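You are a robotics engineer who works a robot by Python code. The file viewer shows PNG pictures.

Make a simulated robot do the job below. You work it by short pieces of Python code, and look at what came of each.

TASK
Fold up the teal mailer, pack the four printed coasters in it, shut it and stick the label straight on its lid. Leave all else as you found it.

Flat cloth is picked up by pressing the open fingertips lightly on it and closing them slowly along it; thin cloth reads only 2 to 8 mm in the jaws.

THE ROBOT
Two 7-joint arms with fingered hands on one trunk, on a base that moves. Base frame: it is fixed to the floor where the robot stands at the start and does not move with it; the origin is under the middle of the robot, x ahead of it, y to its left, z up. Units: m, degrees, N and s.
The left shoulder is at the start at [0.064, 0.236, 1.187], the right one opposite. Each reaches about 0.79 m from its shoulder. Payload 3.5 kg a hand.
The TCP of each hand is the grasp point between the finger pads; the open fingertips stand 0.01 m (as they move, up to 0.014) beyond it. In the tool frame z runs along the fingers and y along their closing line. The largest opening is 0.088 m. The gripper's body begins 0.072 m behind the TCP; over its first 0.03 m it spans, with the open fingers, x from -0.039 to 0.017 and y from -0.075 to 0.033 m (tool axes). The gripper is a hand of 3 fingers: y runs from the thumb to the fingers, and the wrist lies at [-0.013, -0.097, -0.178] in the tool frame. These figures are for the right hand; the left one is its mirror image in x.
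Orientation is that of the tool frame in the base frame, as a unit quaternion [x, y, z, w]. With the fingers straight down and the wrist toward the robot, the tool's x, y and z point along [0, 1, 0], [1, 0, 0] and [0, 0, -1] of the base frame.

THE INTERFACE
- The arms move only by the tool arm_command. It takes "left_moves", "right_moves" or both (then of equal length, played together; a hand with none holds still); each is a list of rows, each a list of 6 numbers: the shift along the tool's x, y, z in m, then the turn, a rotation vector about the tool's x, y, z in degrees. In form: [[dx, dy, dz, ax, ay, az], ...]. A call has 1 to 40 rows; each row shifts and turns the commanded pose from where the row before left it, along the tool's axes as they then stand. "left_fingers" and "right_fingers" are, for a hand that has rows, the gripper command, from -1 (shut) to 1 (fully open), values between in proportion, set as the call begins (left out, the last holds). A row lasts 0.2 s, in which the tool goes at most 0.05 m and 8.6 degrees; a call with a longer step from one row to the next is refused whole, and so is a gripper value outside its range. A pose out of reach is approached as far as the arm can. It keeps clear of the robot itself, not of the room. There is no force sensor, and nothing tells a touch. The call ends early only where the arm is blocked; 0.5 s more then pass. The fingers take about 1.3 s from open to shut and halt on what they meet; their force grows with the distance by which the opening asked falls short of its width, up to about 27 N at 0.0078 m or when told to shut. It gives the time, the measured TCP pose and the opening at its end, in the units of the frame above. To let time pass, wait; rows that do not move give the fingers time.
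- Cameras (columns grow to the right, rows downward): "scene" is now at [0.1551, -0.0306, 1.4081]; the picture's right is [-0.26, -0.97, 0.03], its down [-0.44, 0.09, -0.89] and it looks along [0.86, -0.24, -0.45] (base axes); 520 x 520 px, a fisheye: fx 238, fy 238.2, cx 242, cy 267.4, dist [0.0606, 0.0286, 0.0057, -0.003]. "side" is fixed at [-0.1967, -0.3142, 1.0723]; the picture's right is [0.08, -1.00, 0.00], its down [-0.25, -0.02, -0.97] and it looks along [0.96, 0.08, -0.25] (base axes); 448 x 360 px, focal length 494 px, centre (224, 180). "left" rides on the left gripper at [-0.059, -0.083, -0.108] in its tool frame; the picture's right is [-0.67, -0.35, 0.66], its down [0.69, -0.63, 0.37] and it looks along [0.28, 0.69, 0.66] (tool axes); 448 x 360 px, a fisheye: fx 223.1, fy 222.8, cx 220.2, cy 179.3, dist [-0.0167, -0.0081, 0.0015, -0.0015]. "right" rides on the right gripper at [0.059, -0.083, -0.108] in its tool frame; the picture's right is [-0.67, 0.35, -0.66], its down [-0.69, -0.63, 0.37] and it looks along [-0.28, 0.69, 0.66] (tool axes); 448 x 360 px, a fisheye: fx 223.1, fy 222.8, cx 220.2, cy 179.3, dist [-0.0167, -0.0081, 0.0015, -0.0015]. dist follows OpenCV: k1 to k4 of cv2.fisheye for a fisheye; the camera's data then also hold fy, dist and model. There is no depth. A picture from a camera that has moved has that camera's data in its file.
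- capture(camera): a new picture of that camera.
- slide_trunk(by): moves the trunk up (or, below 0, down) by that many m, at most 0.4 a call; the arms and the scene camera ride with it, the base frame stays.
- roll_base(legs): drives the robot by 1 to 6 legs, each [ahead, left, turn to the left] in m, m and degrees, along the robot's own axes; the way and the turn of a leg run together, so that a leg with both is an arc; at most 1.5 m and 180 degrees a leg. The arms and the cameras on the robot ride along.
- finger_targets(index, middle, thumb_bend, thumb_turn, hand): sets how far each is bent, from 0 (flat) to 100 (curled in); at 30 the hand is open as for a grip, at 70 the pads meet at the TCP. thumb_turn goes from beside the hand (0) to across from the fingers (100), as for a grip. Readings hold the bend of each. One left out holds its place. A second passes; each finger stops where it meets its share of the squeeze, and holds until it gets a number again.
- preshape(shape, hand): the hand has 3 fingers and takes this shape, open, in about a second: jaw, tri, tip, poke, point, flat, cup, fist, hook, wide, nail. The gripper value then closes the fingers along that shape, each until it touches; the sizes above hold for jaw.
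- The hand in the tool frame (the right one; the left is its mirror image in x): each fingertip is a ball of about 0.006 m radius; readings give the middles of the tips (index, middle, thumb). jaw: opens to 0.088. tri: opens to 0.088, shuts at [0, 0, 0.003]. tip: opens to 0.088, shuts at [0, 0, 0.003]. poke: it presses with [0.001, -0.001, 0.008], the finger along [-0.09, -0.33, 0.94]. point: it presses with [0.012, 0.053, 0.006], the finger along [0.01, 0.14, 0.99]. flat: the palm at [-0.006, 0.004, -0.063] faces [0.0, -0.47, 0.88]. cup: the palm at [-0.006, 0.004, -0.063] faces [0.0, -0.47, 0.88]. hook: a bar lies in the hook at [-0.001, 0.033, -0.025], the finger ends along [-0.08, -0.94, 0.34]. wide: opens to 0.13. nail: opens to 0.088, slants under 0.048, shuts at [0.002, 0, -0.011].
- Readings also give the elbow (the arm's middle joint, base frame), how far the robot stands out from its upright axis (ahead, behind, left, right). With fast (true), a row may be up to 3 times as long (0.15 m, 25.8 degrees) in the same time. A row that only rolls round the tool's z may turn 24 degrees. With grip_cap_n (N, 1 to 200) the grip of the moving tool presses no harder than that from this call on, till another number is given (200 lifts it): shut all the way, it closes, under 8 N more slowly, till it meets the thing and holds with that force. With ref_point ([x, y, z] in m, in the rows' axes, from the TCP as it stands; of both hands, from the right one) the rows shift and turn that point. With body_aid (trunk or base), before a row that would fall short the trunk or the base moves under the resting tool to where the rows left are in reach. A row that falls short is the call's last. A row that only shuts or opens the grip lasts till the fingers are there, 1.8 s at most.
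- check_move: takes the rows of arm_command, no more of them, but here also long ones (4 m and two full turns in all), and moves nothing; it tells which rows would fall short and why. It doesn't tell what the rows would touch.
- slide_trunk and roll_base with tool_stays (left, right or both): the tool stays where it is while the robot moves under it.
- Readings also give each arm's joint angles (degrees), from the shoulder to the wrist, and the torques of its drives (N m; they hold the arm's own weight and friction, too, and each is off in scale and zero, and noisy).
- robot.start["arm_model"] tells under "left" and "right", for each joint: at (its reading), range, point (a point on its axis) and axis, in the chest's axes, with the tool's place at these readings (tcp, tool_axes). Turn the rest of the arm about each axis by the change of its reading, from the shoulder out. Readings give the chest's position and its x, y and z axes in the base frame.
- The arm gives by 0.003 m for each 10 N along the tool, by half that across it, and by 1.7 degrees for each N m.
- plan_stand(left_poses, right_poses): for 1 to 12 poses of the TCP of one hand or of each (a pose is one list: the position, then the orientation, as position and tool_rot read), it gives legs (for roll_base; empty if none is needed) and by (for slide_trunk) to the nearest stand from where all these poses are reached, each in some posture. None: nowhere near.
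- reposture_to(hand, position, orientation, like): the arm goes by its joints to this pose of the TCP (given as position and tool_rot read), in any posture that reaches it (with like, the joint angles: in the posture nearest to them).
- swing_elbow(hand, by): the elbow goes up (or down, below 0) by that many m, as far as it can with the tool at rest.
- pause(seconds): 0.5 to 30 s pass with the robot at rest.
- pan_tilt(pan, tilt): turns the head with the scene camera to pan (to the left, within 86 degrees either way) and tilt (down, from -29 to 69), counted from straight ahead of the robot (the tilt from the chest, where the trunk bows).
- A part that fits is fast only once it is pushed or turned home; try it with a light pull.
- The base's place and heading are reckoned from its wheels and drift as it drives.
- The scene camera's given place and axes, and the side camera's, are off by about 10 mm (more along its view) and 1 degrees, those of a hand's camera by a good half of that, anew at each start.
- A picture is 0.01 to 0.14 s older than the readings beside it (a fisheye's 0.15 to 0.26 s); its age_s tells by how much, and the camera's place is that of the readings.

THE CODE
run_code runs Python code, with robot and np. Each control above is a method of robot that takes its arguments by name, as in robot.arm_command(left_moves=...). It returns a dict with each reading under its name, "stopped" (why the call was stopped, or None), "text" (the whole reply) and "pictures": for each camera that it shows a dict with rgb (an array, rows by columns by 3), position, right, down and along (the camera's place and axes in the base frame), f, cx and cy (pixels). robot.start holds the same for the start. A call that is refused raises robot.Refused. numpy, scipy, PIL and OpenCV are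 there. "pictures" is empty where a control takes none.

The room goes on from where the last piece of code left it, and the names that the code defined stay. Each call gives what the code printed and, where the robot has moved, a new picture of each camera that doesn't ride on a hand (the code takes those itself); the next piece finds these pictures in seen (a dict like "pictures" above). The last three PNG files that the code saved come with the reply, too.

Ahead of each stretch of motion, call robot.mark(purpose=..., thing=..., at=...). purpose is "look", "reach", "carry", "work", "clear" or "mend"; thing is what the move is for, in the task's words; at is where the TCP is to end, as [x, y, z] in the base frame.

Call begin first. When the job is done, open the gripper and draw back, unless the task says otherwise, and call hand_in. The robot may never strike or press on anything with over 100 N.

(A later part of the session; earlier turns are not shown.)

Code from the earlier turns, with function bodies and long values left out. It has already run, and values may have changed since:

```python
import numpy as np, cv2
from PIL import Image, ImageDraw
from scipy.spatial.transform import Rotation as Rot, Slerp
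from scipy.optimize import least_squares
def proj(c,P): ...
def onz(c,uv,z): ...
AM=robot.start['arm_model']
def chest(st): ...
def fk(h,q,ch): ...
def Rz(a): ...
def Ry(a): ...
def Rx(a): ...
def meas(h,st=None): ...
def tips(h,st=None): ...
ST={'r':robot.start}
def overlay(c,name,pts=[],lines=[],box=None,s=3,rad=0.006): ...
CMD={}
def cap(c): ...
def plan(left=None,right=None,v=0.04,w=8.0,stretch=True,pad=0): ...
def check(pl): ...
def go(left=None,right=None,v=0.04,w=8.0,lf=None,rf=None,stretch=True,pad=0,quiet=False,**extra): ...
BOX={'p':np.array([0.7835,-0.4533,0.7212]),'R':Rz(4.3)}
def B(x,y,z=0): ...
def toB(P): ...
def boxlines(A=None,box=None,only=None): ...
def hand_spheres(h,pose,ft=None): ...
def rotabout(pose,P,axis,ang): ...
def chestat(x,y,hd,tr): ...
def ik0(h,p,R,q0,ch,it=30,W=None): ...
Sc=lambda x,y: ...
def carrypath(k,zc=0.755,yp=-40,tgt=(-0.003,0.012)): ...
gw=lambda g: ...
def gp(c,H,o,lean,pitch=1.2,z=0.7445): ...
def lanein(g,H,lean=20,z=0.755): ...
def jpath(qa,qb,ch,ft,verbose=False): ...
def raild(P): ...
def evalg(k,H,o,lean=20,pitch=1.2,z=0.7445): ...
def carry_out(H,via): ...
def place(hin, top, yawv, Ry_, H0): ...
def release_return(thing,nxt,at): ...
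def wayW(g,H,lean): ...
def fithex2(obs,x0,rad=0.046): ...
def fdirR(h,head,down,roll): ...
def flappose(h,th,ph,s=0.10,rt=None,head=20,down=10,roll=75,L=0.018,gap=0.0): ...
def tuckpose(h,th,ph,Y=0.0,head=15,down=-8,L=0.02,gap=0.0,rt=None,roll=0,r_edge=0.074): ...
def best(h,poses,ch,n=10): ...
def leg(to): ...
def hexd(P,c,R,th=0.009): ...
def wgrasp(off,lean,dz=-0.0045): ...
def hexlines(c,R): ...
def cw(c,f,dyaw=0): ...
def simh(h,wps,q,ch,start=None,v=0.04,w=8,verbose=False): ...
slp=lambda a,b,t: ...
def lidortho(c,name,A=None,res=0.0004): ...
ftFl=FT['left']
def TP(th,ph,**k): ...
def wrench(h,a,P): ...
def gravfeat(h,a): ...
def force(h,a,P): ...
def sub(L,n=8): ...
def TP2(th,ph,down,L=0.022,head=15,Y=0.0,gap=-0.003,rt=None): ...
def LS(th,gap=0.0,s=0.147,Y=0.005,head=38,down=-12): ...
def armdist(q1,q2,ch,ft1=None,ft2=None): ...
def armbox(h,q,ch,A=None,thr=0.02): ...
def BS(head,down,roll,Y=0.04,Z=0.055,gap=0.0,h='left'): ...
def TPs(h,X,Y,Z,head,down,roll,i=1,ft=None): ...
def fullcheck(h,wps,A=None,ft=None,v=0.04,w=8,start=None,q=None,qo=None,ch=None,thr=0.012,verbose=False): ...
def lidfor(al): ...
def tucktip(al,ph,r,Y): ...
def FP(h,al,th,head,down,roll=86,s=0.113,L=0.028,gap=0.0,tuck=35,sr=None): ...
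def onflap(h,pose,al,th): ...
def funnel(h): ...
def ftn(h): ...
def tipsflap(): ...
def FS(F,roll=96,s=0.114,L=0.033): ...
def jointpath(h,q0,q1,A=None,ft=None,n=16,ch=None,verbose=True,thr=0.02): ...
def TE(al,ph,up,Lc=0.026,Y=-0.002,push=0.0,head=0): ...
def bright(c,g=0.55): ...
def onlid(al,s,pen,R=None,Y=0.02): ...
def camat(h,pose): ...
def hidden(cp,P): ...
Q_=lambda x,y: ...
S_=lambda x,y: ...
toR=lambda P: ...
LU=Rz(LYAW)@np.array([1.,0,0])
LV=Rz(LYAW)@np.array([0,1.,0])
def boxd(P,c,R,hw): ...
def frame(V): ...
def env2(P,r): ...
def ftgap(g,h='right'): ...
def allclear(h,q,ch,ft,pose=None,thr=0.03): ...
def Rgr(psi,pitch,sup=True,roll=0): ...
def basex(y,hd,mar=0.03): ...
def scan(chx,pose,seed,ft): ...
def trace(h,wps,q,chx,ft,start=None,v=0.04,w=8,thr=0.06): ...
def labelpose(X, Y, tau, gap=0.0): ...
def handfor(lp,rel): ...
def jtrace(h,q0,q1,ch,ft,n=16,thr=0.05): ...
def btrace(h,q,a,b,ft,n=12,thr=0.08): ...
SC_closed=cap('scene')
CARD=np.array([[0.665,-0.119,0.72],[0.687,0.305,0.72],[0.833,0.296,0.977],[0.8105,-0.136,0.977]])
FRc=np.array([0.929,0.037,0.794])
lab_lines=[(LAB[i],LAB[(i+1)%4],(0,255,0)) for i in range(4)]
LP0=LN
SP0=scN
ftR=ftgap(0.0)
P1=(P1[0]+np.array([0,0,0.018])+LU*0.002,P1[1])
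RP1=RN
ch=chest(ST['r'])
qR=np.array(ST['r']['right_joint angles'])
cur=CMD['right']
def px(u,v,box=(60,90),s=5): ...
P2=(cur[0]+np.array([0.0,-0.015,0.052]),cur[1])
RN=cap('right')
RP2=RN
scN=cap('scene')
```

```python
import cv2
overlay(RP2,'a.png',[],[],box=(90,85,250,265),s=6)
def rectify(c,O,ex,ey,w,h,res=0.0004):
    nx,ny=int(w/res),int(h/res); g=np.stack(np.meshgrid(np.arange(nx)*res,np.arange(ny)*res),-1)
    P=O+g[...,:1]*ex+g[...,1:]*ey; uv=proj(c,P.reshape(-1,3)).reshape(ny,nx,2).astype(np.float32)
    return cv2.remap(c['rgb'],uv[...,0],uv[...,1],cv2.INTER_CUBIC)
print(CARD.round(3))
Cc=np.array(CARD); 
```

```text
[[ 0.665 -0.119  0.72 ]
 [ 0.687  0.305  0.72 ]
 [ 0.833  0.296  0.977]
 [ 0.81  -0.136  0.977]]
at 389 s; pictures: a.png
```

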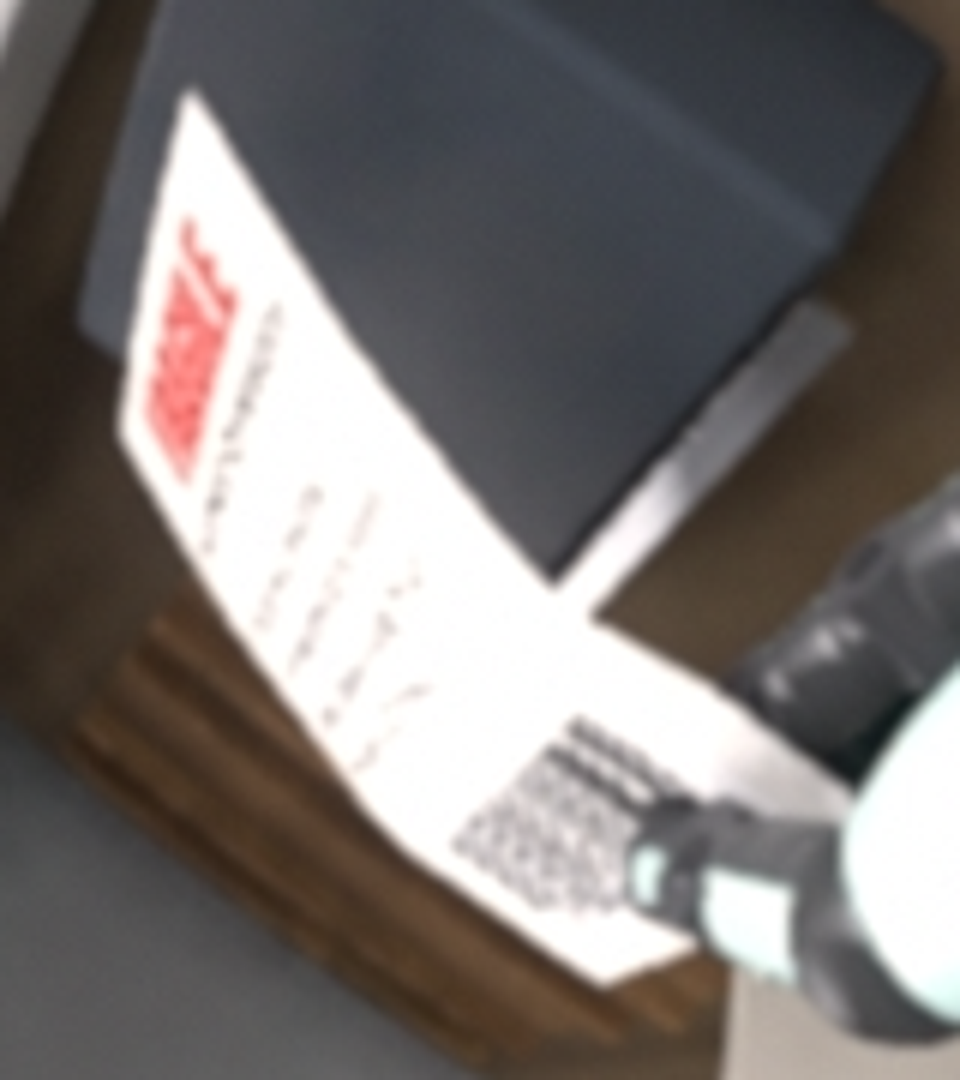

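```python
ex=(Cc[0]-Cc[1]); W_=np.linalg.norm(ex); ex/=W_; ey=(Cc[1]-Cc[2]); H_=np.linalg.norm(ey); ey/=H_
ims=[rectify(c,Cc[2]+ey*H_*0.3,ex,ey,W_,H_*0.72) for c in (LP0,SP0)]
Image.fromarray(np.vstack([np.clip(i*1.7,0,255).astype(np.uint8) for i in ims])).save('a.png')
for n in ('L9','LG4','LW4','L_C'):
    c=globals()[n]; print(n,c['position'].round(3))
ims=[rectify(globals()[n],Cc[2]+ey*H_*0.3,ex,ey,W_,H_*0.72) for n in ('L9','L_C')]
Image.fromarray(np.vstack([np.clip(i*1.5,0,255).astype(np.uint8) for i in ims])).save('b.png')
```

```text
L9 [0.517 0.097 0.872]
LG4 [0.528 0.105 0.881]
LW4 [0.532 0.118 0.885]
L_C [0.541 0.207 0.966]
at 389 s; pictures: a.png, b.png
```

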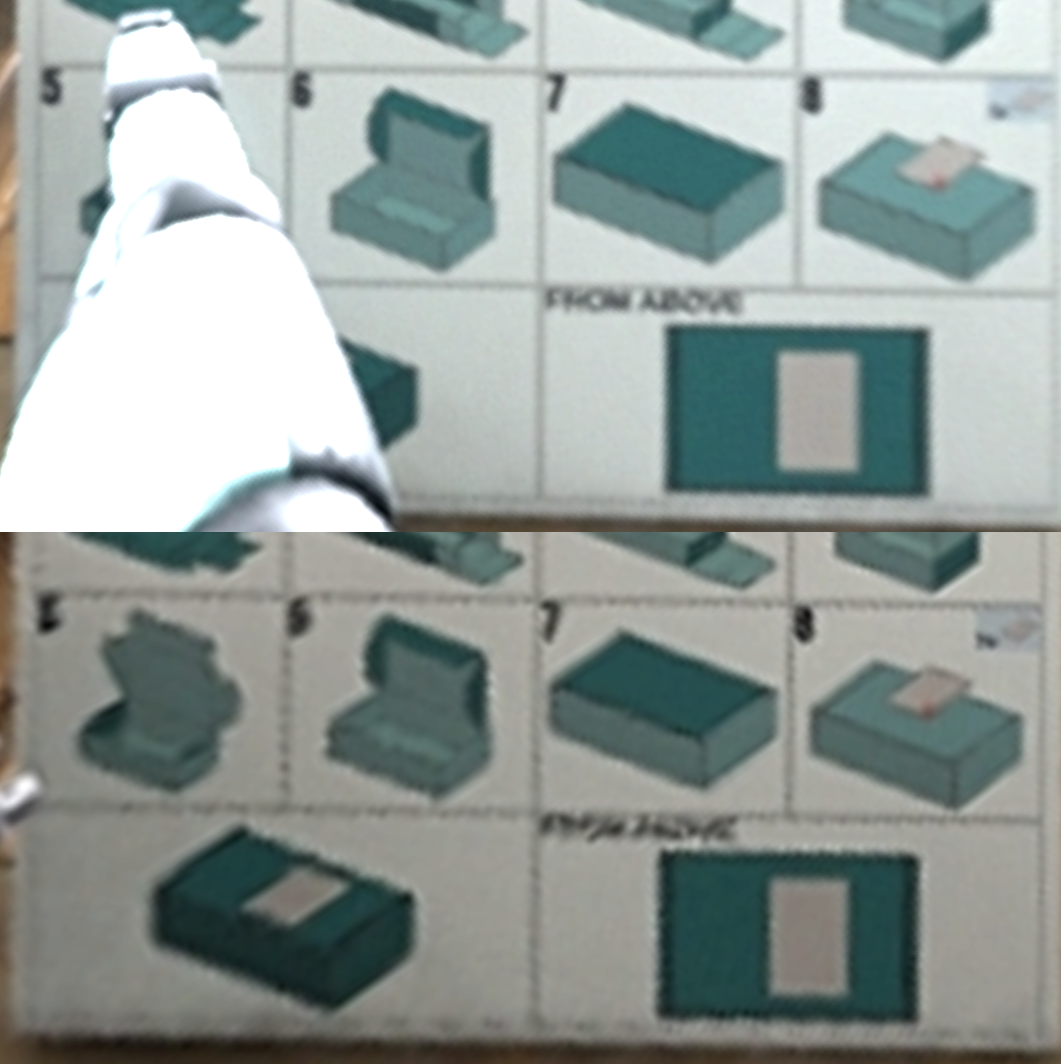

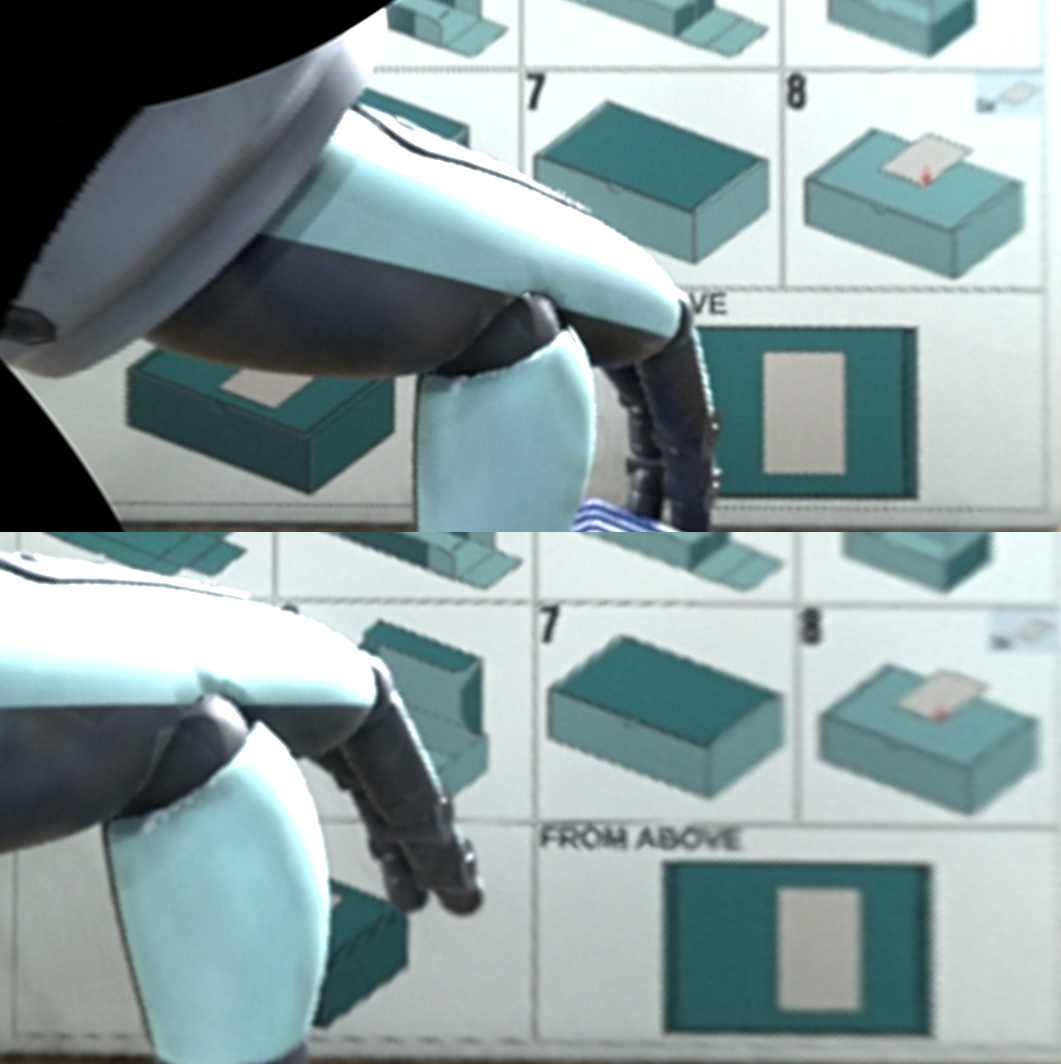

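```python
LW,LL=0.076,0.114
NS=12
def labpts(x,u,v,L=None,W=None):
    # x: p(3), rotvec(3, deg) in tool frame; bends (deg, NS-1). label frame: origin near-right corner, x toward far end, y to left, z face normal. u,v in 0..1
    L=L or LL; W=W or LW
    Rl=RL0@Rot.from_rotvec(np.radians(x[3:6])).as_matrix(); th=np.radians(np.r_[0,np.cumsum(x[6:6+NS-1])])
    xs=np.r_[0,np.cumsum(np.cos(th))]*L/NS; zs=np.r_[0,np.cumsum(-np.sin(th))]*L/NS
    u=np.atleast_1d(u).astype(float); v=np.broadcast_to(v,u.shape); g=np.linspace(0,1,NS+1)
    Pl=np.stack([np.interp(u,g,xs),v*W,np.interp(u,g,zs)],1); return x[:3]+Pl@Rl.T
T0=(np.array([0.9406,0.0537,0.7937]),Rgr(86,0))
RL0=T0[1].T@np.stack([LU,LV,[0,0,1.]],1); pL0=T0[1].T@(FRc-T0[0])
def toW(T,P): return T[0]+P@T[1].T
def labres(x,obs,L=None,W=None):
    r=[]; s=np.linspace(0,1,61)
    for c,T,kind,uvs in obs:
        if isinstance(kind,tuple):
            r+=list(proj(c,toW(T,labpts(x,kind[0],kind[1],L,W)))[0]-uvs)
        else:
            u,v={'L':(s,1.),'R':(s,0.),'N':(0*s,s),'F':(0*s+1,s)}[kind]
            e=proj(c,toW(T,labpts(x,u,v,L,W))); a=e[:-1]; d=e[1:]-a
            for p in uvs:
                t=np.clip(((p-a)*d).sum(1)/(d*d).sum(1),0,1); q=a+t[:,None]*d; i=np.linalg.norm(q-p,axis=1).argmin()
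                n=np.array([-d[i,1],d[i,0]]); r.append((p-a[i])@n/np.linalg.norm(n))
    return np.array(r)
def Z(box,s): return lambda *pts: np.array([(box[0]+u/s-.5,box[1]+v/s-.5) for u,v in pts])
z_=Z((90,85),6); T2=meas('right')
obs2=[(RP2,T2,(1,0),z_((190,85))[0]),(RP2,T2,(1,1),z_((117,430))[0]),(RP2,T2,(0,1),z_((605,987))[0]),
 (RP2,T2,'L',z_((160,510),(230,628),(300,730),(350,795),(390,840),(470,895),(540,943))),
 (RP2,T2,'R',z_((250,175),(330,290),(420,420),(500,522),(550,580),(600,622),(700,685),(790,748),(850,788))),
 (RP2,T2,'N',z_((700,942),(660,961))),(RP2,T2,'F',z_((150,250)))]
def fitlab(obs,x0,L=None,W=None,prior=1.0):
    def f(x):
        pin=labpts(x,0.014/LL,0.017/LW,L,W)[0]
        return np.r_[labres(x,obs,L,W),prior*(pin-pin0)/np.array([0.003,0.002,0.003]),x[6:]/15.,np.diff(x[6:])/30.]
    s=least_squares(f,x0,x_scale=np.r_[[.001]*3,[1]*(len(x0)-3)],loss='soft_l1'); return s
pin0=np.array([0,-0.003,0.0025])
x0=np.r_[pL0,0,0,0,np.ones(NS-1)*2]
s=fitlab(obs2,x0); XL=s.x
print(XL[:3].round(4),XL[3:].round(1),s.cost,labres(XL,obs2).round(1))
for nm,uv in dict(FR=(0,0),FL=(0,1),BR=(1,0),BL=(1,1)).items(): print(nm,toW(T2,labpts(XL,*uv))[0].round(4))
print(T2[0])
def lablines(x,T,col=(0,255,0)):
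    g=np.linspace(0,1,NS+1); a=toW(T,labpts(x,g,0.)); b=toW(T,labpts(x,g,1.))
    return [(a[i],a[i+1],col) for i in range(NS)]+[(b[i],b[i+1],col) for i in range(NS)]+[(a[0],b[0],col),(a[-1],b[-1],col)]
overlay(RP2,'a.png',[],lablines(XL,T2),box=(90,85,250,265),s=5)
```

```text
[-0.0088 -0.0017 -0.0206] [-3.   4.2 -0.1 -5.  -2.5  1.9 12.1  6.6  2.   1.3  0.  -0.   0.6 -0.7] 5.193399487965639 [-0.1 -0.9  0.1  2.   0.5  0.1  0.4  0.   0.3  0.4 -0.1 -0.3 -0.7 -0.3  0.  -0.2 -0.  -0.5 -0.1  0.6  0.4  1.  -0.5 -0.1  0.2]
FR [0.9304 0.0177 0.869 ]
FL [0.92   0.0929 0.865 ]
BR [1.0379 0.0309 0.8389]
BL [1.0275 0.1061 0.8349]
[0.9405 0.0377 0.8666]
at 389 s; pictures: a.png
```

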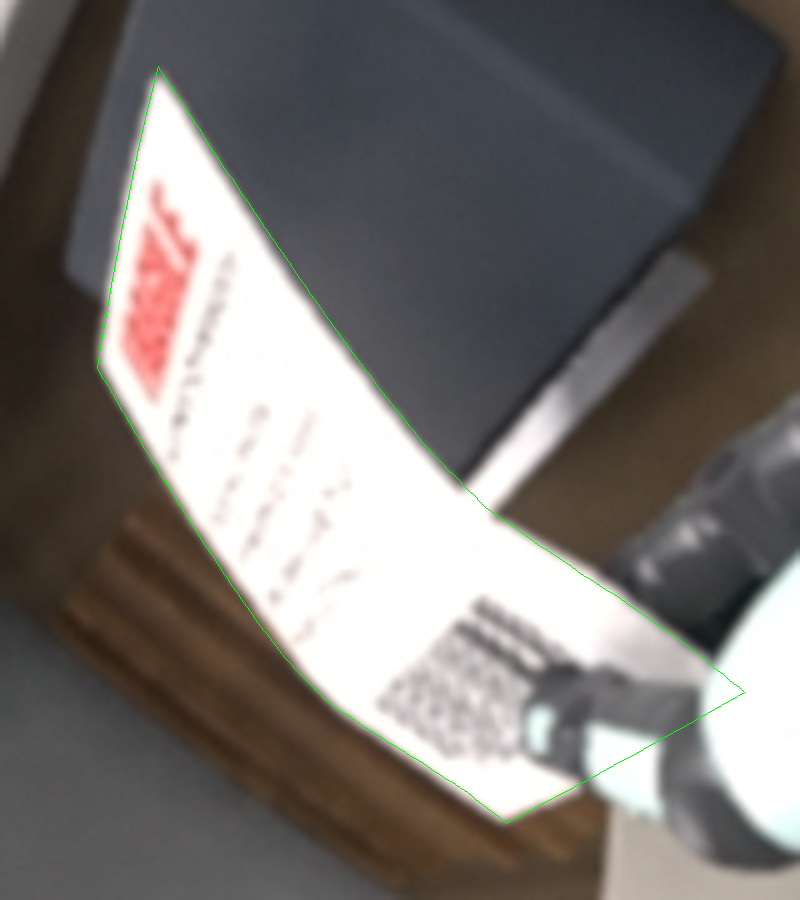

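```python
print(AM['right']['range'],AM['left']['range'])
NS=3
def fitlab(obs,x0,L=None,W=None,prior=1.0):
    def f(x):
        pin=labpts(x,0.012/LL,0.021/LW,L,W)[0]
        return np.r_[labres(x,obs,L,W),prior*(pin-pin0)/np.array([0.005,0.002,0.005]),(x[6:]-[20,5])/30.]
    return least_squares(f,x0,x_scale=np.r_[[.001]*3,[1]*(len(x0)-3)],loss='soft_l1')
s=fitlab(obs2,np.r_[XL[:6],20,5]); XL=s.x
print(XL[:3].round(4),XL[3:].round(1),s.cost,labres(XL,obs2).round(1))
def segframe(x):   # frame of the gripped third in the tool frame, origin at middle of its hinge to the second third
    Rl=RL0@Rot.from_rotvec(np.radians(x[3:6])).as_matrix(); return x[:3]+Rl@np.array([LL/3,LW/2,0]),Rl
def handseg(X,Y,h1,th1,x=None,yaw=0,roll=0):
    p,Rl=segframe(XL if x is None else x); Rw=BOX['R']@Rz(yaw)@Rx(roll)@Ry(th1); R=Rw@Rl.T
    return B(X,Y,0.0745+h1)-R@p,R
ftS=np.array(ST['r']['right_fingertips'])
def lidclear(pose,ft=ftS):
    P,r,K=hand_spheres('right',pose,ft); d=env2(P,r)['mailer']; o={}
    for k in set(K): o[str(k)]=round(d[K==k].min()*1e3)
    return o
for th1 in (25,35,45,55):
    for h1 in (0.015,0.022,0.03):
        P=handseg(0.008+0.057-0.072,-0.018,h1,th1); print(th1,h1,toB(P[0]).round(3),lidclear(P))
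```

```text
[[-66.0, 170.0], [-23.0, 147.0], [-147.0, 147.0], [2.0, 144.0], [-164.0, 164.0], [-164.0, 164.0], [-172.0, 172.0]] [[-66.0, 170.0], [-23.0, 147.0], [-147.0, 147.0], [2.0, 144.0], [-164.0, 164.0], [-164.0, 164.0], [-172.0, 172.0]]
[-0.0075 -0.0019 -0.022 ] [-2.9 -1.7  0.8 19.5  4.5] 5.235522199176232 [-0.3 -1.8  0.5  2.   1.1 -0.1  0.2  0.3 -0.2 -0.1  0.5  0.4 -0.1 -0.2  0.6 -0.6 -0.8 -0.4  0.1  0.8  0.5  0.5 -0.9 -0.3  0.1]
25 0.015 [-0.031 -0.036  0.099] {'palm': 1, 'f': -9, 'cam': 73, 'th': 24, 'ring': 61, 'wrist': 88}
25 0.022 [-0.031 -0.036  0.106] {'palm': 8, 'f': -2, 'cam': 80, 'th': 31, 'ring': 67, 'wrist': 94}
25 0.03 [-0.031 -0.036  0.114] {'palm': 16, 'f': 6, 'cam': 87, 'th': 39, 'ring': 75, 'wrist': 101}
35 0.015 [-0.029 -0.036  0.103] {'palm': 7, 'f': -2, 'cam': 66, 'th': 27, 'ring': 66, 'wrist': 92}
35 0.022 [-0.029 -0.036  0.11 ] {'palm': 14, 'f': 5, 'cam': 72, 'th': 34, 'ring': 72, 'wrist': 98}
35 0.03 [-0.029 -0.036  0.118] {'palm': 22, 'f': 13, 'cam': 79, 'th': 42, 'ring': 80, 'wrist': 105}
45 0.015 [-0.026 -0.036  0.107] {'palm': 13, 'f': 5, 'cam': 57, 'th': 30, 'ring': 68, 'wrist': 93}
45 0.022 [-0.026 -0.036  0.114] {'palm': 20, 'f': 12, 'cam': 63, 'th': 37, 'ring': 75, 'wrist': 99}
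45 0.03 [-0.026 -0.036  0.122] {'palm': 28, 'f': 20, 'cam': 70, 'th': 45, 'ring': 82, 'wrist': 106}
55 0.015 [-0.023 -0.036  0.11 ] {'palm': 18, 'f': 12, 'cam': 47, 'th': 32, 'ring': 68, 'wrist': 91}
55 0.022 [-0.023 -0.036  0.117] {'palm': 25, 'f': 19, 'cam': 53, 'th': 39, 'ring': 75, 'wrist': 97}
55 0.03 [-0.023 -0.036  0.125] {'palm': 33, 'f': 27, 'cam': 60, 'th': 47, 'ring': 83, 'wrist': 104}
at 389 s; pictures: none, as the robot has not moved
```

```python
ch=chest(ST['r']); qR=np.array(ST['r']['right_joint angles']); qL=np.array(ST['r']['left_joint angles']); cur=CMD['right']
b0=np.array(ST['r']['robot x, y, heading'])
ret=(np.array([0.91,-0.16,0.905]),Rgr(84,0))
Qr=trace('right',[ret],qR,ch,ftS,start=cur); qret=Qr[-1]
place=handseg(0.008+0.057-0.073,-0.018,0.019,45); hov=handseg(0.008+0.057-0.055,-0.018,0.075,35)
rg=np.array(AM['right']['range'])
def marg(q): return np.minimum(q-rg[:,0],rg[:,1]-q).min()
for hd in (-10,0,10,20,30):
  for y in (-0.15,-0.22,-0.29,-0.36,-0.43):
    x=basex(y,hd,0.035); c=chestat(x,y,hd,-0.09)
    st=fk('right',qret,c)[:2]
    mg,jm,Q=simh('right',[hov,place],qret,c,st); e=np.linalg.norm(fk('right',Q[-1],c)[0]-place[0])
    print(hd,y,round(x,3),'ride to',st[0].round(2),'rows',len(Q),'mg',mg,'jump',jm,'err',round(e*1e3),Q[-1].round().astype(int),'elbow',fk('right',Q[-1],c)[2][3].round(2))
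```

```text
right rows 6 mg 56 jump 10 err 0 [ 17  87 -15  78 -56  58 -87] elbow [ 0.64 -0.48  1.06] {'card:fo': (53, 0)}
-10 -0.15 0.264 ride to [ 0.73 -0.72  0.9 ] rows 11 mg 34 jump 6 err 0 [ 44  69 -45 106 -75  87 -59] elbow [ 0.41 -0.67  0.98]
-10 -0.22 0.261 ride to [ 0.72 -0.79  0.9 ] rows 13 mg 29 jump 6 err 0 [ 49  61 -50 110 -78  78 -46] elbow [ 0.43 -0.72  0.96]
-10 -0.29 0.257 ride to [ 0.72 -0.86  0.9 ] rows 14 mg 25 jump 7 err 0 [ 54  52 -55 111 -83  70 -33] elbow [ 0.47 -0.76  0.95]
-10 -0.36 0.253 ride to [ 0.72 -0.93  0.9 ] rows 16 mg 22 jump 7 err 0 [ 59  42 -59 109 -88  65 -22] elbow [ 0.5  -0.78  0.93]
-10 -0.43 0.249 ride to [ 0.71 -1.    0.9 ] rows 18 mg 20 jump 8 err 0 [ 63  31 -62 104 -94  61 -14] elbow [ 0.53 -0.8   0.92]
0 -0.15 0.263 ride to [ 0.82 -0.64  0.9 ] rows 10 mg 28 jump 6 err 0 [ 25  82 -34 112 -65  79 -63] elbow [ 0.42 -0.68  1.02]
0 -0.22 0.259 ride to [ 0.81 -0.71  0.9 ] rows 11 mg 22 jump 7 err 0 [ 34  75 -41 118 -70  70 -47] elbow [ 0.45 -0.73  1.  ]
0 -0.29 0.255 ride to [ 0.81 -0.78  0.9 ] rows 13 mg 19 jump 7 err 0 [ 43  65 -48 120 -78  62 -32] elbow [ 0.49 -0.77  0.97]
0 -0.36 0.252 ride to [ 0.81 -0.85  0.9 ] rows 15 mg 19 jump 7 err 0 [ 51  55 -55 118 -87  57 -18] elbow [ 0.53 -0.8   0.94]
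0 -0.43 0.248 ride to [ 0.8  -0.92  0.9 ] rows 16 mg 19 jump 8 err 0 [ 57  43 -59 114 -95  55  -7] elbow [ 0.56 -0.81  0.93]
10 -0.15 0.247 ride to [ 0.88 -0.53  0.9 ] rows 9 mg 27 jump 18 err 0 [  0  94 -20 114 -50  71 -74] elbow [ 0.44 -0.66  1.08]
10 -0.22 0.243 ride to [ 0.87 -0.6   0.9 ] rows 10 mg 20 jump 7 err 0 [ 15  87 -29 121 -58  62 -55] elbow [ 0.46 -0.72  1.04]
10 -0.29 0.239 ride to [ 0.87 -0.67  0.9 ] rows 11 mg 16 jump 8 err 0 [ 30  78 -40 124 -68  55 -36] elbow [ 0.5  -0.77  1.  ]
10 -0.36 0.236 ride to [ 0.87 -0.74  0.9 ] rows 13 mg 15 jump 8 err 0 [ 41  67 -49 124 -80  50 -19] elbow [ 0.54 -0.8   0.97]
10 -0.43 0.232 ride to [ 0.86 -0.81  0.9 ] rows 14 mg 18 jump 8 err 0 [ 50  56 -55 120 -91  48  -5] elbow [ 0.58 -0.82  0.95]
20 -0.15 0.218 ride to [ 0.91 -0.42  0.9 ] rows 8 mg 18 jump 18 err 0 [-38  95  11 110 -42  72 -84] elbow [ 0.45 -0.64  1.11]
20 -0.22 0.214 ride to [ 0.9  -0.49  0.9 ] rows 9 mg 23 jump 26 err 0 [-13  97 -11 118 -38  58 -72] elbow [ 0.49 -0.69  1.1 ]
20 -0.29 0.21 ride to [ 0.9  -0.56  0.9 ] rows 10 mg 17 jump 8 err 0 [ 10  89 -27 124 -52  50 -49] elbow [ 0.51 -0.75  1.05]
20 -0.36 0.207 ride to [ 0.89 -0.63  0.9 ] rows 11 mg 15 jump 9 err 0 [ 28  79 -40 125 -67  44 -28] elbow [ 0.54 -0.79  1.01]
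20 -0.43 0.203 ride to [ 0.89 -0.7   0.9 ] rows 12 mg 17 jump 9 err 0 [ 42  68 -49 122 -82  42  -9] elbow [ 0.58 -0.81  0.98]
30 -0.15 0.191 ride to [ 0.91 -0.29  0.9 ] rows 9 mg 6 jump 17 err 0 [-55  82  27 106 -48  79 -86] elbow [ 0.44 -0.62  1.1 ]
30 -0.22 0.187 ride to [ 0.91 -0.36  0.9 ] rows 8 mg 13 jump 17 err 0 [-46  87  20 115 -43  64 -74] elbow [ 0.47 -0.68  1.1 ]
30 -0.29 0.183 ride to [ 0.91 -0.43  0.9 ] rows 9 mg 21 jump 20 err 0 [-27  95   2 121 -35  49 -66] elbow [ 0.51 -0.72  1.1 ]
30 -0.36 0.179 ride to [ 0.9 -0.5  0.9] rows 9 mg 16 jump 12 err 0 [  6  91 -25 124 -45  39 -46] elbow [ 0.55 -0.77  1.07]
30 -0.43 0.176 ride to [ 0.9  -0.57  0.9 ] rows 10 mg 16 jump 11 err 0 [ 27  81 -39 124 -65  35 -21] elbow [ 0.58 -0.8   1.02]
at 389 s; pictures: none, as the robot has not moved
```

```python
rgL=np.array(AM['left']['range'])
Image.fromarray(SC_closed['rgb']).resize((1040,1040),Image.BICUBIC).save('a.png')
best=[]
for (hd,y,dx) in [(0,-0.15,0),(0,-0.22,0),(10,-0.15,0),(10,-0.2,0),(10,-0.2,-0.06),(15,-0.2,0),(15,-0.2,-0.05),(20,-0.2,0),(20,-0.2,-0.05),(20,-0.26,0)]:
    x=basex(y,hd,0.035)+dx; c=chestat(x,y,hd,-0.09)
    st=fk('right',qret,c)[:2]; mg,jm,Q=simh('right',[hov,place],qret,c,st); qr=Q[-1]
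    stL=fk('left',qL,c)[:2]; rs=[]
    for head in (30,50,70):
      for down in (45,60):
        for roll in (0,30,55,80):
            P=TPs('left',0.046,-0.018,0.081,head,down,roll)
            m,j,QL=simh('left',[(P[0]+[0,0,0.04],P[1]),P],qL,c,stL); e=np.linalg.norm(fk('left',QL[-1],c)[0]-P[0])
            ad=armdist(QL[-1],qr,c,ftFl,ftS); cl=allclear('left',QL[-1],c,ftFl,thr=0.03); cl.pop('mailer:f',None)
            if e<0.002: rs.append((min(m,30)+min(ad[0],30)-len(QL)*0.5-j*0.5,head,down,roll,m,j,len(QL),ad[0],QL[-1].round().astype(int).tolist(),cl))
    rs.sort(key=lambda t:-t[0]); print((round(x,3),y,hd),'R mg',mg,jm,qr.round().astype(int),'L start',stL[0].round(2))
    for r_ in rs[:3]: print('    ',r_[1:])
```

```text
(0.263, -0.15, 0) R mg 28 6 [ 25  82 -34 112 -65  79 -63] L start [ 0.77 -0.19  0.98]
     (50, 45, 55, 20, 6, 9, 31, [96, 23, -86, 101, 86, -50, 112], {})
     (70, 45, 55, 23, 13, 11, 36, [97, 24, -86, 92, 115, -51, 68], {})
     (50, 45, 80, 17, 6, 7, 45, [86, 24, -79, 104, 74, -47, 134], {})
(0.259, -0.22, 0) R mg 22 7 [ 34  75 -41 118 -70  70 -47] L start [ 0.76 -0.26  0.98]
     (50, 45, 55, 21, 7, 9, 31, [93, 36, -87, 112, 85, -49, 109], {})
     (50, 45, 80, 18, 6, 7, 45, [83, 37, -79, 114, 76, -45, 130], {})
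     (50, 60, 55, 20, 9, 10, 32, [99, 29, -84, 100, 112, -65, 104], {})
(0.247, -0.15, 10) R mg 27 18 [  0  94 -20 114 -50  71 -74] L start [ 0.75 -0.1   0.98]
     (50, 45, 55, 20, 8, 10, 31, [100, 10, -86, 86, 99, -49, 94], {})
     (50, 60, 55, 20, 10, 11, 32, [103, 2, -81, 69, 121, -71, 92], {})
     (70, 60, 55, 22, 12, 13, 33, [104, -1, -81, 57, 136, -82, 65], {})
(0.244, -0.2, 10) R mg 22 7 [ 11  89 -26 119 -55  65 -60] L start [ 0.75 -0.15  0.98]
     (50, 45, 55, 21, 8, 10, 31, [99, 19, -87, 95, 98, -47, 93], {})
     (50, 45, 80, 19, 9, 8, 45, [91, 21, -82, 97, 90, -41, 113], {})
     (50, 60, 55, 20, 9, 11, 32, [102, 12, -83, 80, 120, -69, 92], {})
(0.184, -0.2, 10) R mg 34 6 [ 25  82 -33 107 -61  75 -60] L start [ 0.69 -0.15  0.98]
     (50, 45, 55, 22, 11, 10, 31, [97, 16, -84, 79, 111, -52, 76], {})
     (50, 45, 80, 20, 12, 8, 45, [91, 18, -80, 82, 107, -44, 94], {})
     (50, 60, 55, 21, 11, 11, 32, [102, 6, -80, 61, 128, -75, 79], {})
(0.232, -0.2, 15) R mg 23 18 [ -2  95 -19 118 -45  61 -69] L start [ 0.73 -0.11  0.98]
     (50, 45, 55, 20, 8, 11, 31, [100, 12, -86, 85, 106, -49, 83], {})
     (50, 45, 80, 19, 11, 8, 45, [92, 14, -82, 88, 99, -42, 102], {})
     (50, 60, 55, 20, 9, 12, 32, [103, 3, -81, 69, 125, -72, 85], {})
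(0.182, -0.2, 15) R mg 32 7 [ 12  88 -25 109 -53  71 -65] L start [ 0.68 -0.11  0.98]
     (50, 45, 55, 21, 11, 11, 31, [98, 8, -83, 71, 116, -54, 70], {})
     (50, 45, 80, 20, 14, 8, 45, [92, 10, -78, 74, 112, -47, 87], {})
     (50, 60, 55, 20, 13, 12, 32, [103, -3, -79, 50, 131, -79, 74], {})
(0.215, -0.2, 20) R mg 25 24 [-22  98  -3 116 -37  61 -77] L start [ 0.7  -0.07  0.98]
     (50, 45, 55, 21, 10, 11, 31, [100, 4, -84, 74, 114, -53, 73], {})
     (50, 45, 80, 19, 12, 9, 45, [93, 6, -80, 77, 109, -46, 90], {})
     (70, 45, 80, 22, 18, 11, 52, [93, 1, -75, 58, 136, -69, 59], {})
(0.165, -0.2, 20) R mg 34 12 [  0  93 -18 107 -45  69 -72] L start [ 0.65 -0.07  0.98]
     (50, 45, 55, 21, 13, 11, 31, [99, -2, -79, 56, 122, -60, 60], {})
     (50, 45, 80, 20, 14, 9, 45, [92, 0, -75, 60, 119, -53, 77], {})
     (30, 45, 80, 15, 11, 9, 37, [92, 0, -77, 72, 83, -45, 122], {})
(0.212, -0.26, 20) R mg 19 16 [  2  93 -22 122 -45  52 -59] L start [ 0.7  -0.13  0.98]
     (50, 45, 55, 22, 11, 11, 31, [98, 15, -85, 83, 115, -52, 70], {})
     (50, 45, 80, 20, 12, 9, 45, [91, 17, -81, 85, 112, -46, 86], {})
     (50, 60, 55, 21, 11, 12, 32, [103, 5, -82, 67, 130, -75, 76], {})
at 389 s; pictures: a.png
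```

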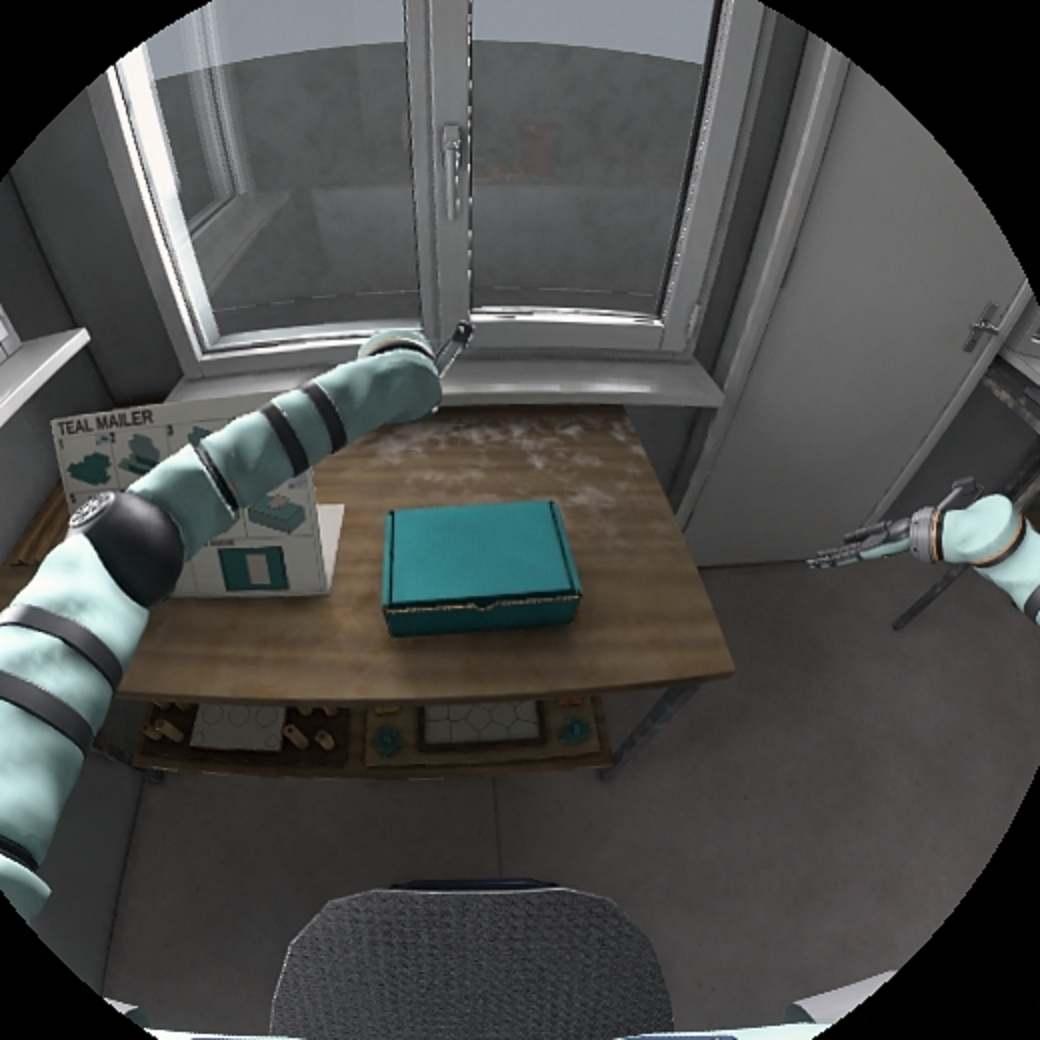

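```python
ch=chest(ST['r'])
b1=np.array([0.169,-0.179,6.0])
btrace('left',qL,b0,b1,ftFl)
def simstay(q,pose,a,b,n=20):
    Q=[]
    for t in np.linspace(0,1,n+1)[1:]:
        c=chestat(*(a*(1-t)+b*t),-0.09); q,_=ik0('right',pose[0],pose[1],q,c); Q.append(q)
    return np.array(Q)
for mid_ in [(np.array([0.84,-0.25,0.905]),Rgr(82,0)),(np.array([0.78,-0.30,0.905]),Rgr(80,0)),(np.array([0.74,-0.33,0.905]),Rgr(80,0)@Rz(10)),(np.array([0.70,-0.35,0.905]),Rgr(80,0)@Rz(10))]:
    Q=trace('right',[ret,mid_],qR,ch,ftS,start=cur)
    Qs=simstay(Q[-1],mid_,b0,b1); c=chestat(*b1,-0.09)
    print('   stay',Qs[-1].round().astype(int),'mg',round(min(marg(q) for q in Qs)),'jump',np.abs(np.diff(Qs,axis=0)).max().round(),'arms',min(armdist(qL,q,chestat(*(b0*(1-t)+b1*t),-0.09),ftFl,ftS)[0] for q,t in zip(Qs,np.linspace(0,1,21)[1:])))
    trace('right',[hov,place],Qs[-1],c,ftS,start=mid_)
print(hov[0],place[0])
```

```text
left base sweep {'sill:up': (50, 2), 'card:f': (28, 11), 'gus:f': (48, 8)} [ 0.674 -0.167  0.984]
right rows 9 mg 30 jump 19 err 0 [-36  87  28  94 -46  53 -94] elbow [ 0.56 -0.55  1.09] {'card:fo': (54, 0)}
   stay [ 69  53 -48  68 -81  71 -83] mg 36 jump 11.0 arms 129
right rows 8 mg 41 jump 8 err 0 [ 39  79 -44  99 -62  80 -64] elbow [ 0.42 -0.67  1.02] {'mailer:f': (9, 7)}
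right rows 10 mg 13 jump 23 err 0 [-53  74  43 105 -52  54 -93] elbow [ 0.49 -0.59  1.09] {'card:fo': (56, 0)}
   stay [ 57  67 -44  88 -77  64 -76] mg 16 jump 13.0 arms 151
right rows 6 mg 41 jump 4 err 0 [ 39  80 -45  99 -61  80 -64] elbow [ 0.42 -0.67  1.02] {'mailer:f': (9, 5)}
right rows 12 mg 7 jump 19 err 0 [-59  69  47 106 -52  65 -94] elbow [ 0.46 -0.6   1.1 ] {'card:fo': (55, 0)}
   stay [ 51  72 -39  93 -72  70 -75] mg 9 jump 16.0 arms 179
right rows 5 mg 41 jump 4 err 0 [ 38  79 -43  99 -62  81 -64] elbow [ 0.42 -0.67  1.02] {'mailer:f': (9, 4)}
right rows 13 mg 1 jump 20 err 0 [-65  62  50 112 -53  67 -97] elbow [ 0.42 -0.61  1.1 ] {'card:fo': (55, 0)}
   stay [ 42  80 -35 102 -67  66 -75] mg 3 jump 20.0 arms 203
right rows 5 mg 40 jump 4 err 0 [ 38  79 -43  99 -62  80 -64] elbow [ 0.42 -0.67  1.02] {'mailer:f': (9, 4)}
[ 0.647  -0.3657  0.8856] [ 0.6318 -0.3653  0.8332]
at 389 s; pictures: none, as the robot has not moved
```

```python
b1=np.array([0.152,-0.19,6.0])
btrace('left',qL,b0,b1,ftFl)
m1=(np.array([0.85,-0.225,0.905]),Rgr(82,0))
Q=trace('right',[m1],qR,ch,ftS,start=cur,v=0.03)
Qs=simstay(Q[-1],m1,b0,b1); print(Qs[-1].round(),min(marg(q) for q in Qs))
pl=plan(right=[m1],v=0.03); print(check(pl))
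lg=leg(b1); print(lg)
```

```text
left base sweep {'sill:up': (52, 1), 'card:f': (44, 10), 'gus:f': (58, 8)} [ 0.657 -0.178  0.984]
right rows 10 mg 39 jump 14 err 0 [-27  89  21  93 -47  51 -90] elbow [ 0.58 -0.54  1.09] {'card:fo': (47, 0), 'card:wrist': (54, 1)}
[ 75.  44. -49.  56. -83.  73. -86.] 47.40597640691319
every row is in reach
right fingertips at the last pose, as now bent (base frame): [[0.852, -0.223, 0.905], [0.841, -0.223, 0.905], [0.848, -0.225, 0.913]]
{'stopped': None, 'text': 'every row is in reach\nright fingertips at the last pose, as now bent (base frame): [[0.852, -0.223, 0.905], [0.841, -0.223, 0.905], [0.848, -0.225, 0.913]]', 'every row is in reach': '', 'right fingertips at the last pose, as now bent (base frame)': [[0.852, -0.223, 0.905], [0.841, -0.223, 0.905], [0.848, -0.225, 0.913]], 'pictures': {}}
[-0.02059683732106523, -0.0028812437901728984, -36.5]
at 389 s; pictures: scene, side
```

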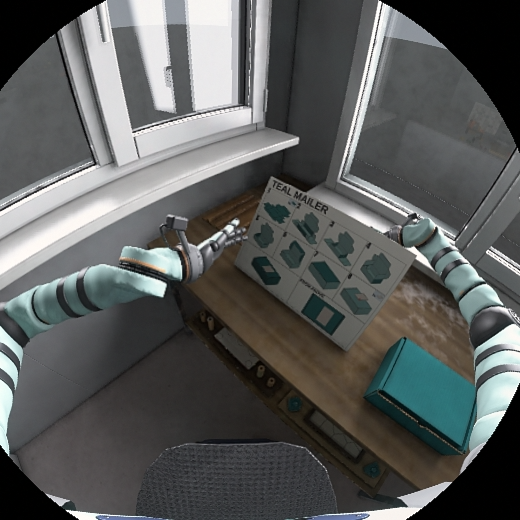

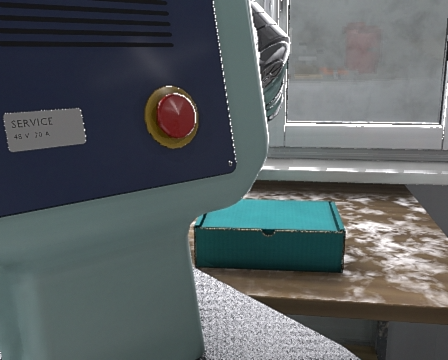

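```python
robot.mark(purpose='carry',thing='label (out from behind the card toward the mailer)',at=[float(x) for x in m1[0]])
go(right=[m1],v=0.03)
T3=meas('right'); RP3=cap('right'); SD3=cap('side'); SP3=cap('scene')
ll=lablines(XL,T3)
overlay(RP3,'a.png',[],ll+boxlines(None),s=2.5); overlay(SD3,'b.png',[],ll+boxlines(None),box=(170,110,400,290),s=4.5); overlay(SP3,'c.png',[],ll+boxlines(None),box=(330,210,510,470),s=4)
```

```text
right t=391.2 p [ 0.851  -0.2252  0.9059] err mm [ 1.  -0.2  0.9] rot [-0.1 -0.2 -0. ] gap 0.0 bend [71.0, 72.0, 68.0, 100.0] q [-28, 88, 23, 94, -50, 52, -88]
at 391 s; pictures: scene, side, a.png, b.png, c.png
```

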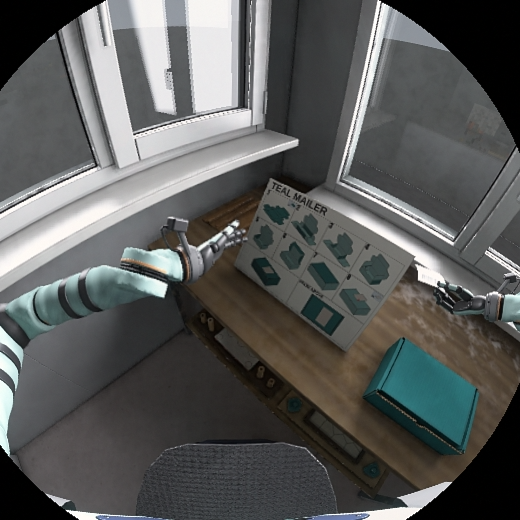

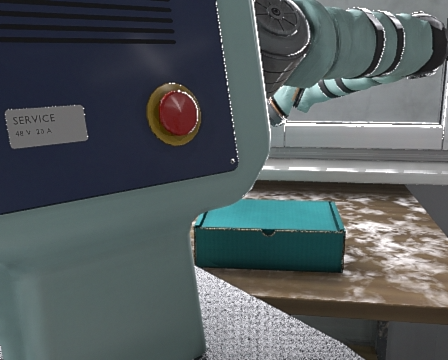

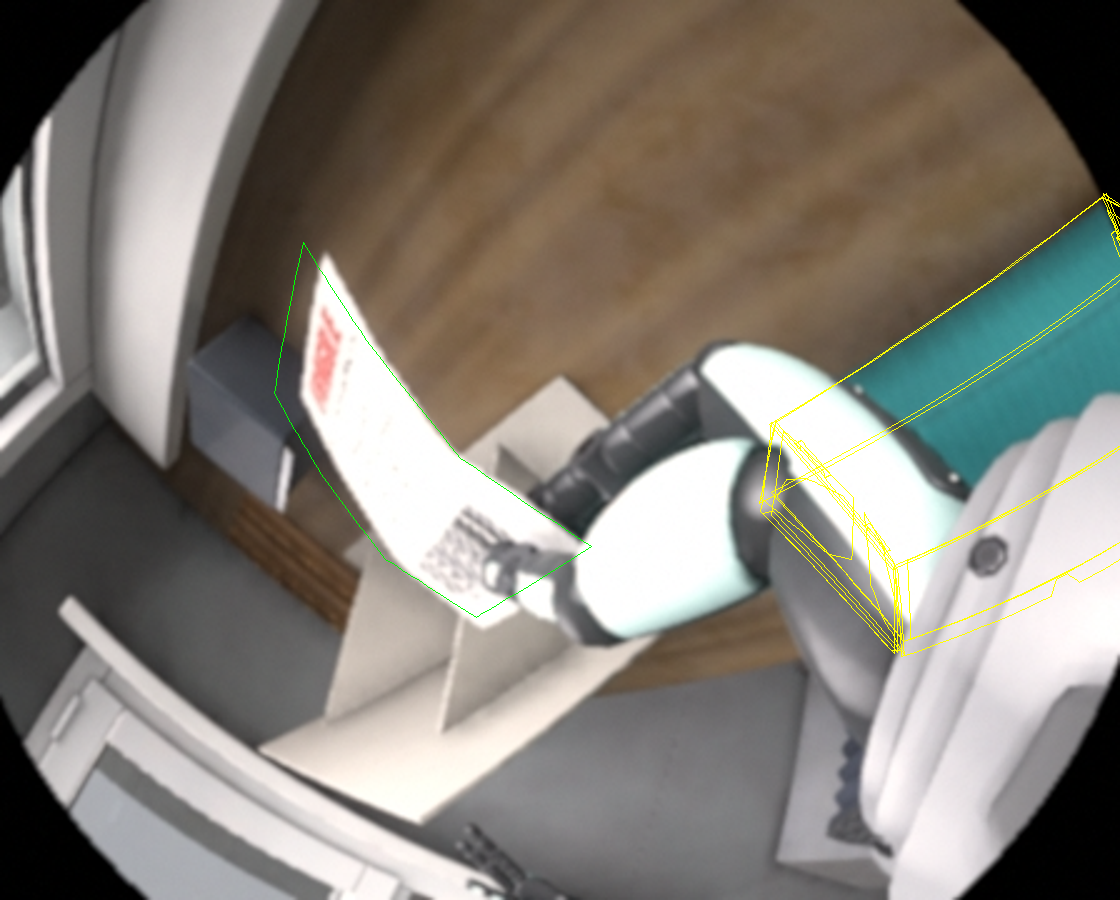

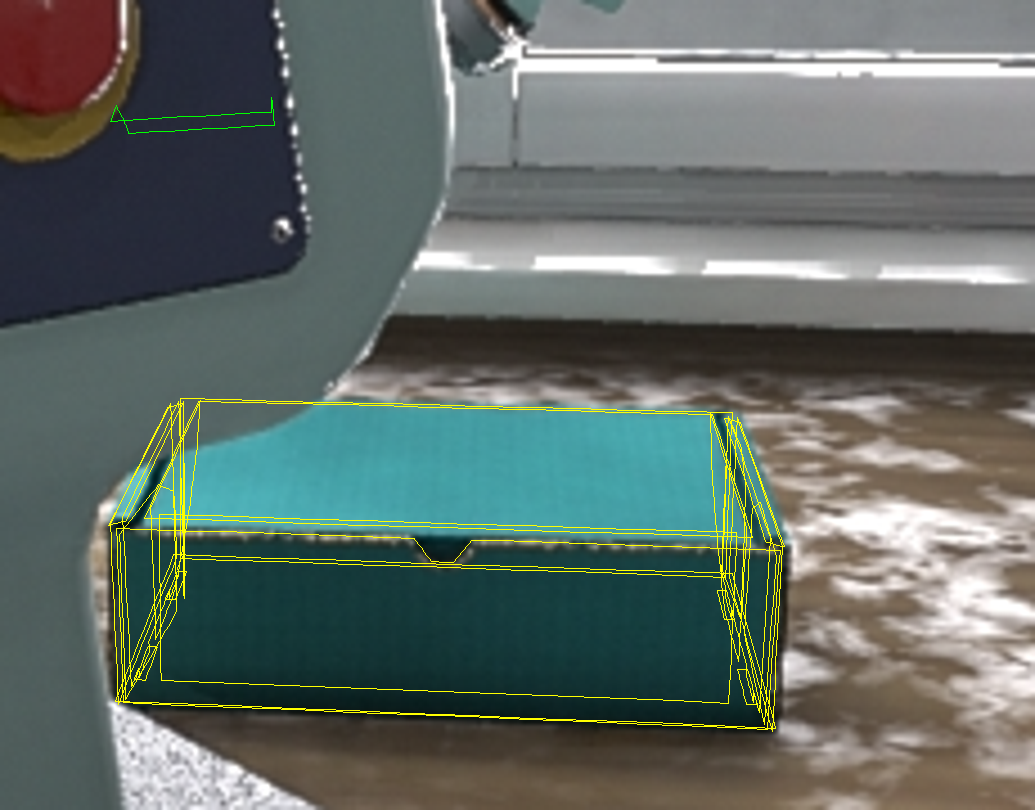

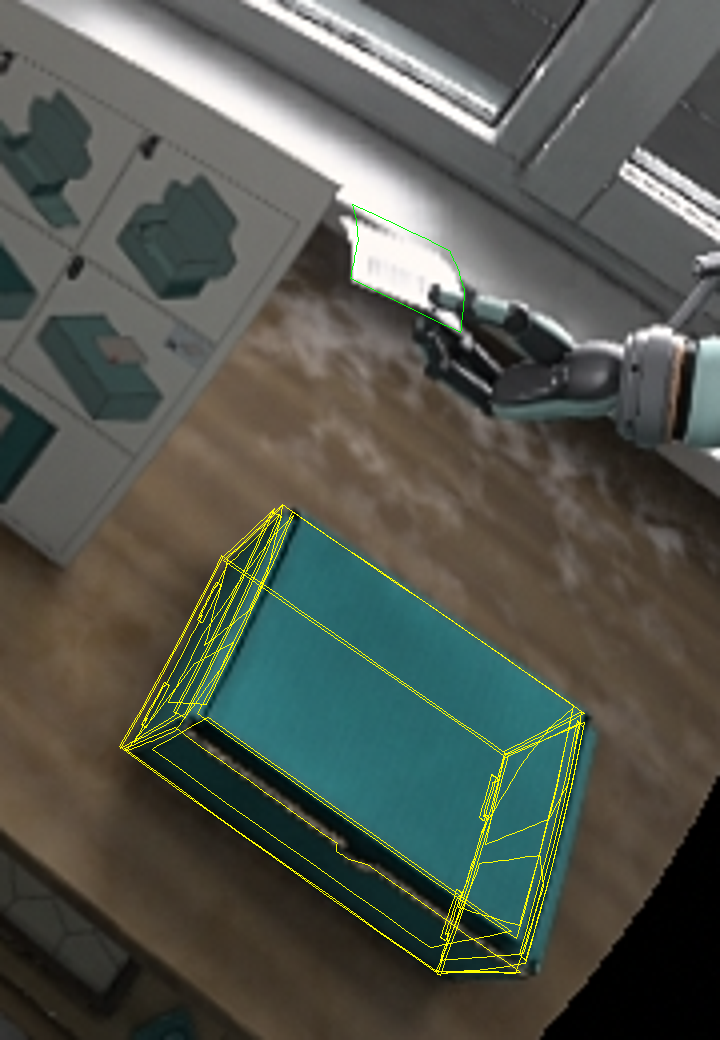

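```python
overlay(RP3,'a.png',[],[],box=(90,85,250,265),s=6)
```

```text
at 391 s; pictures: a.png
```

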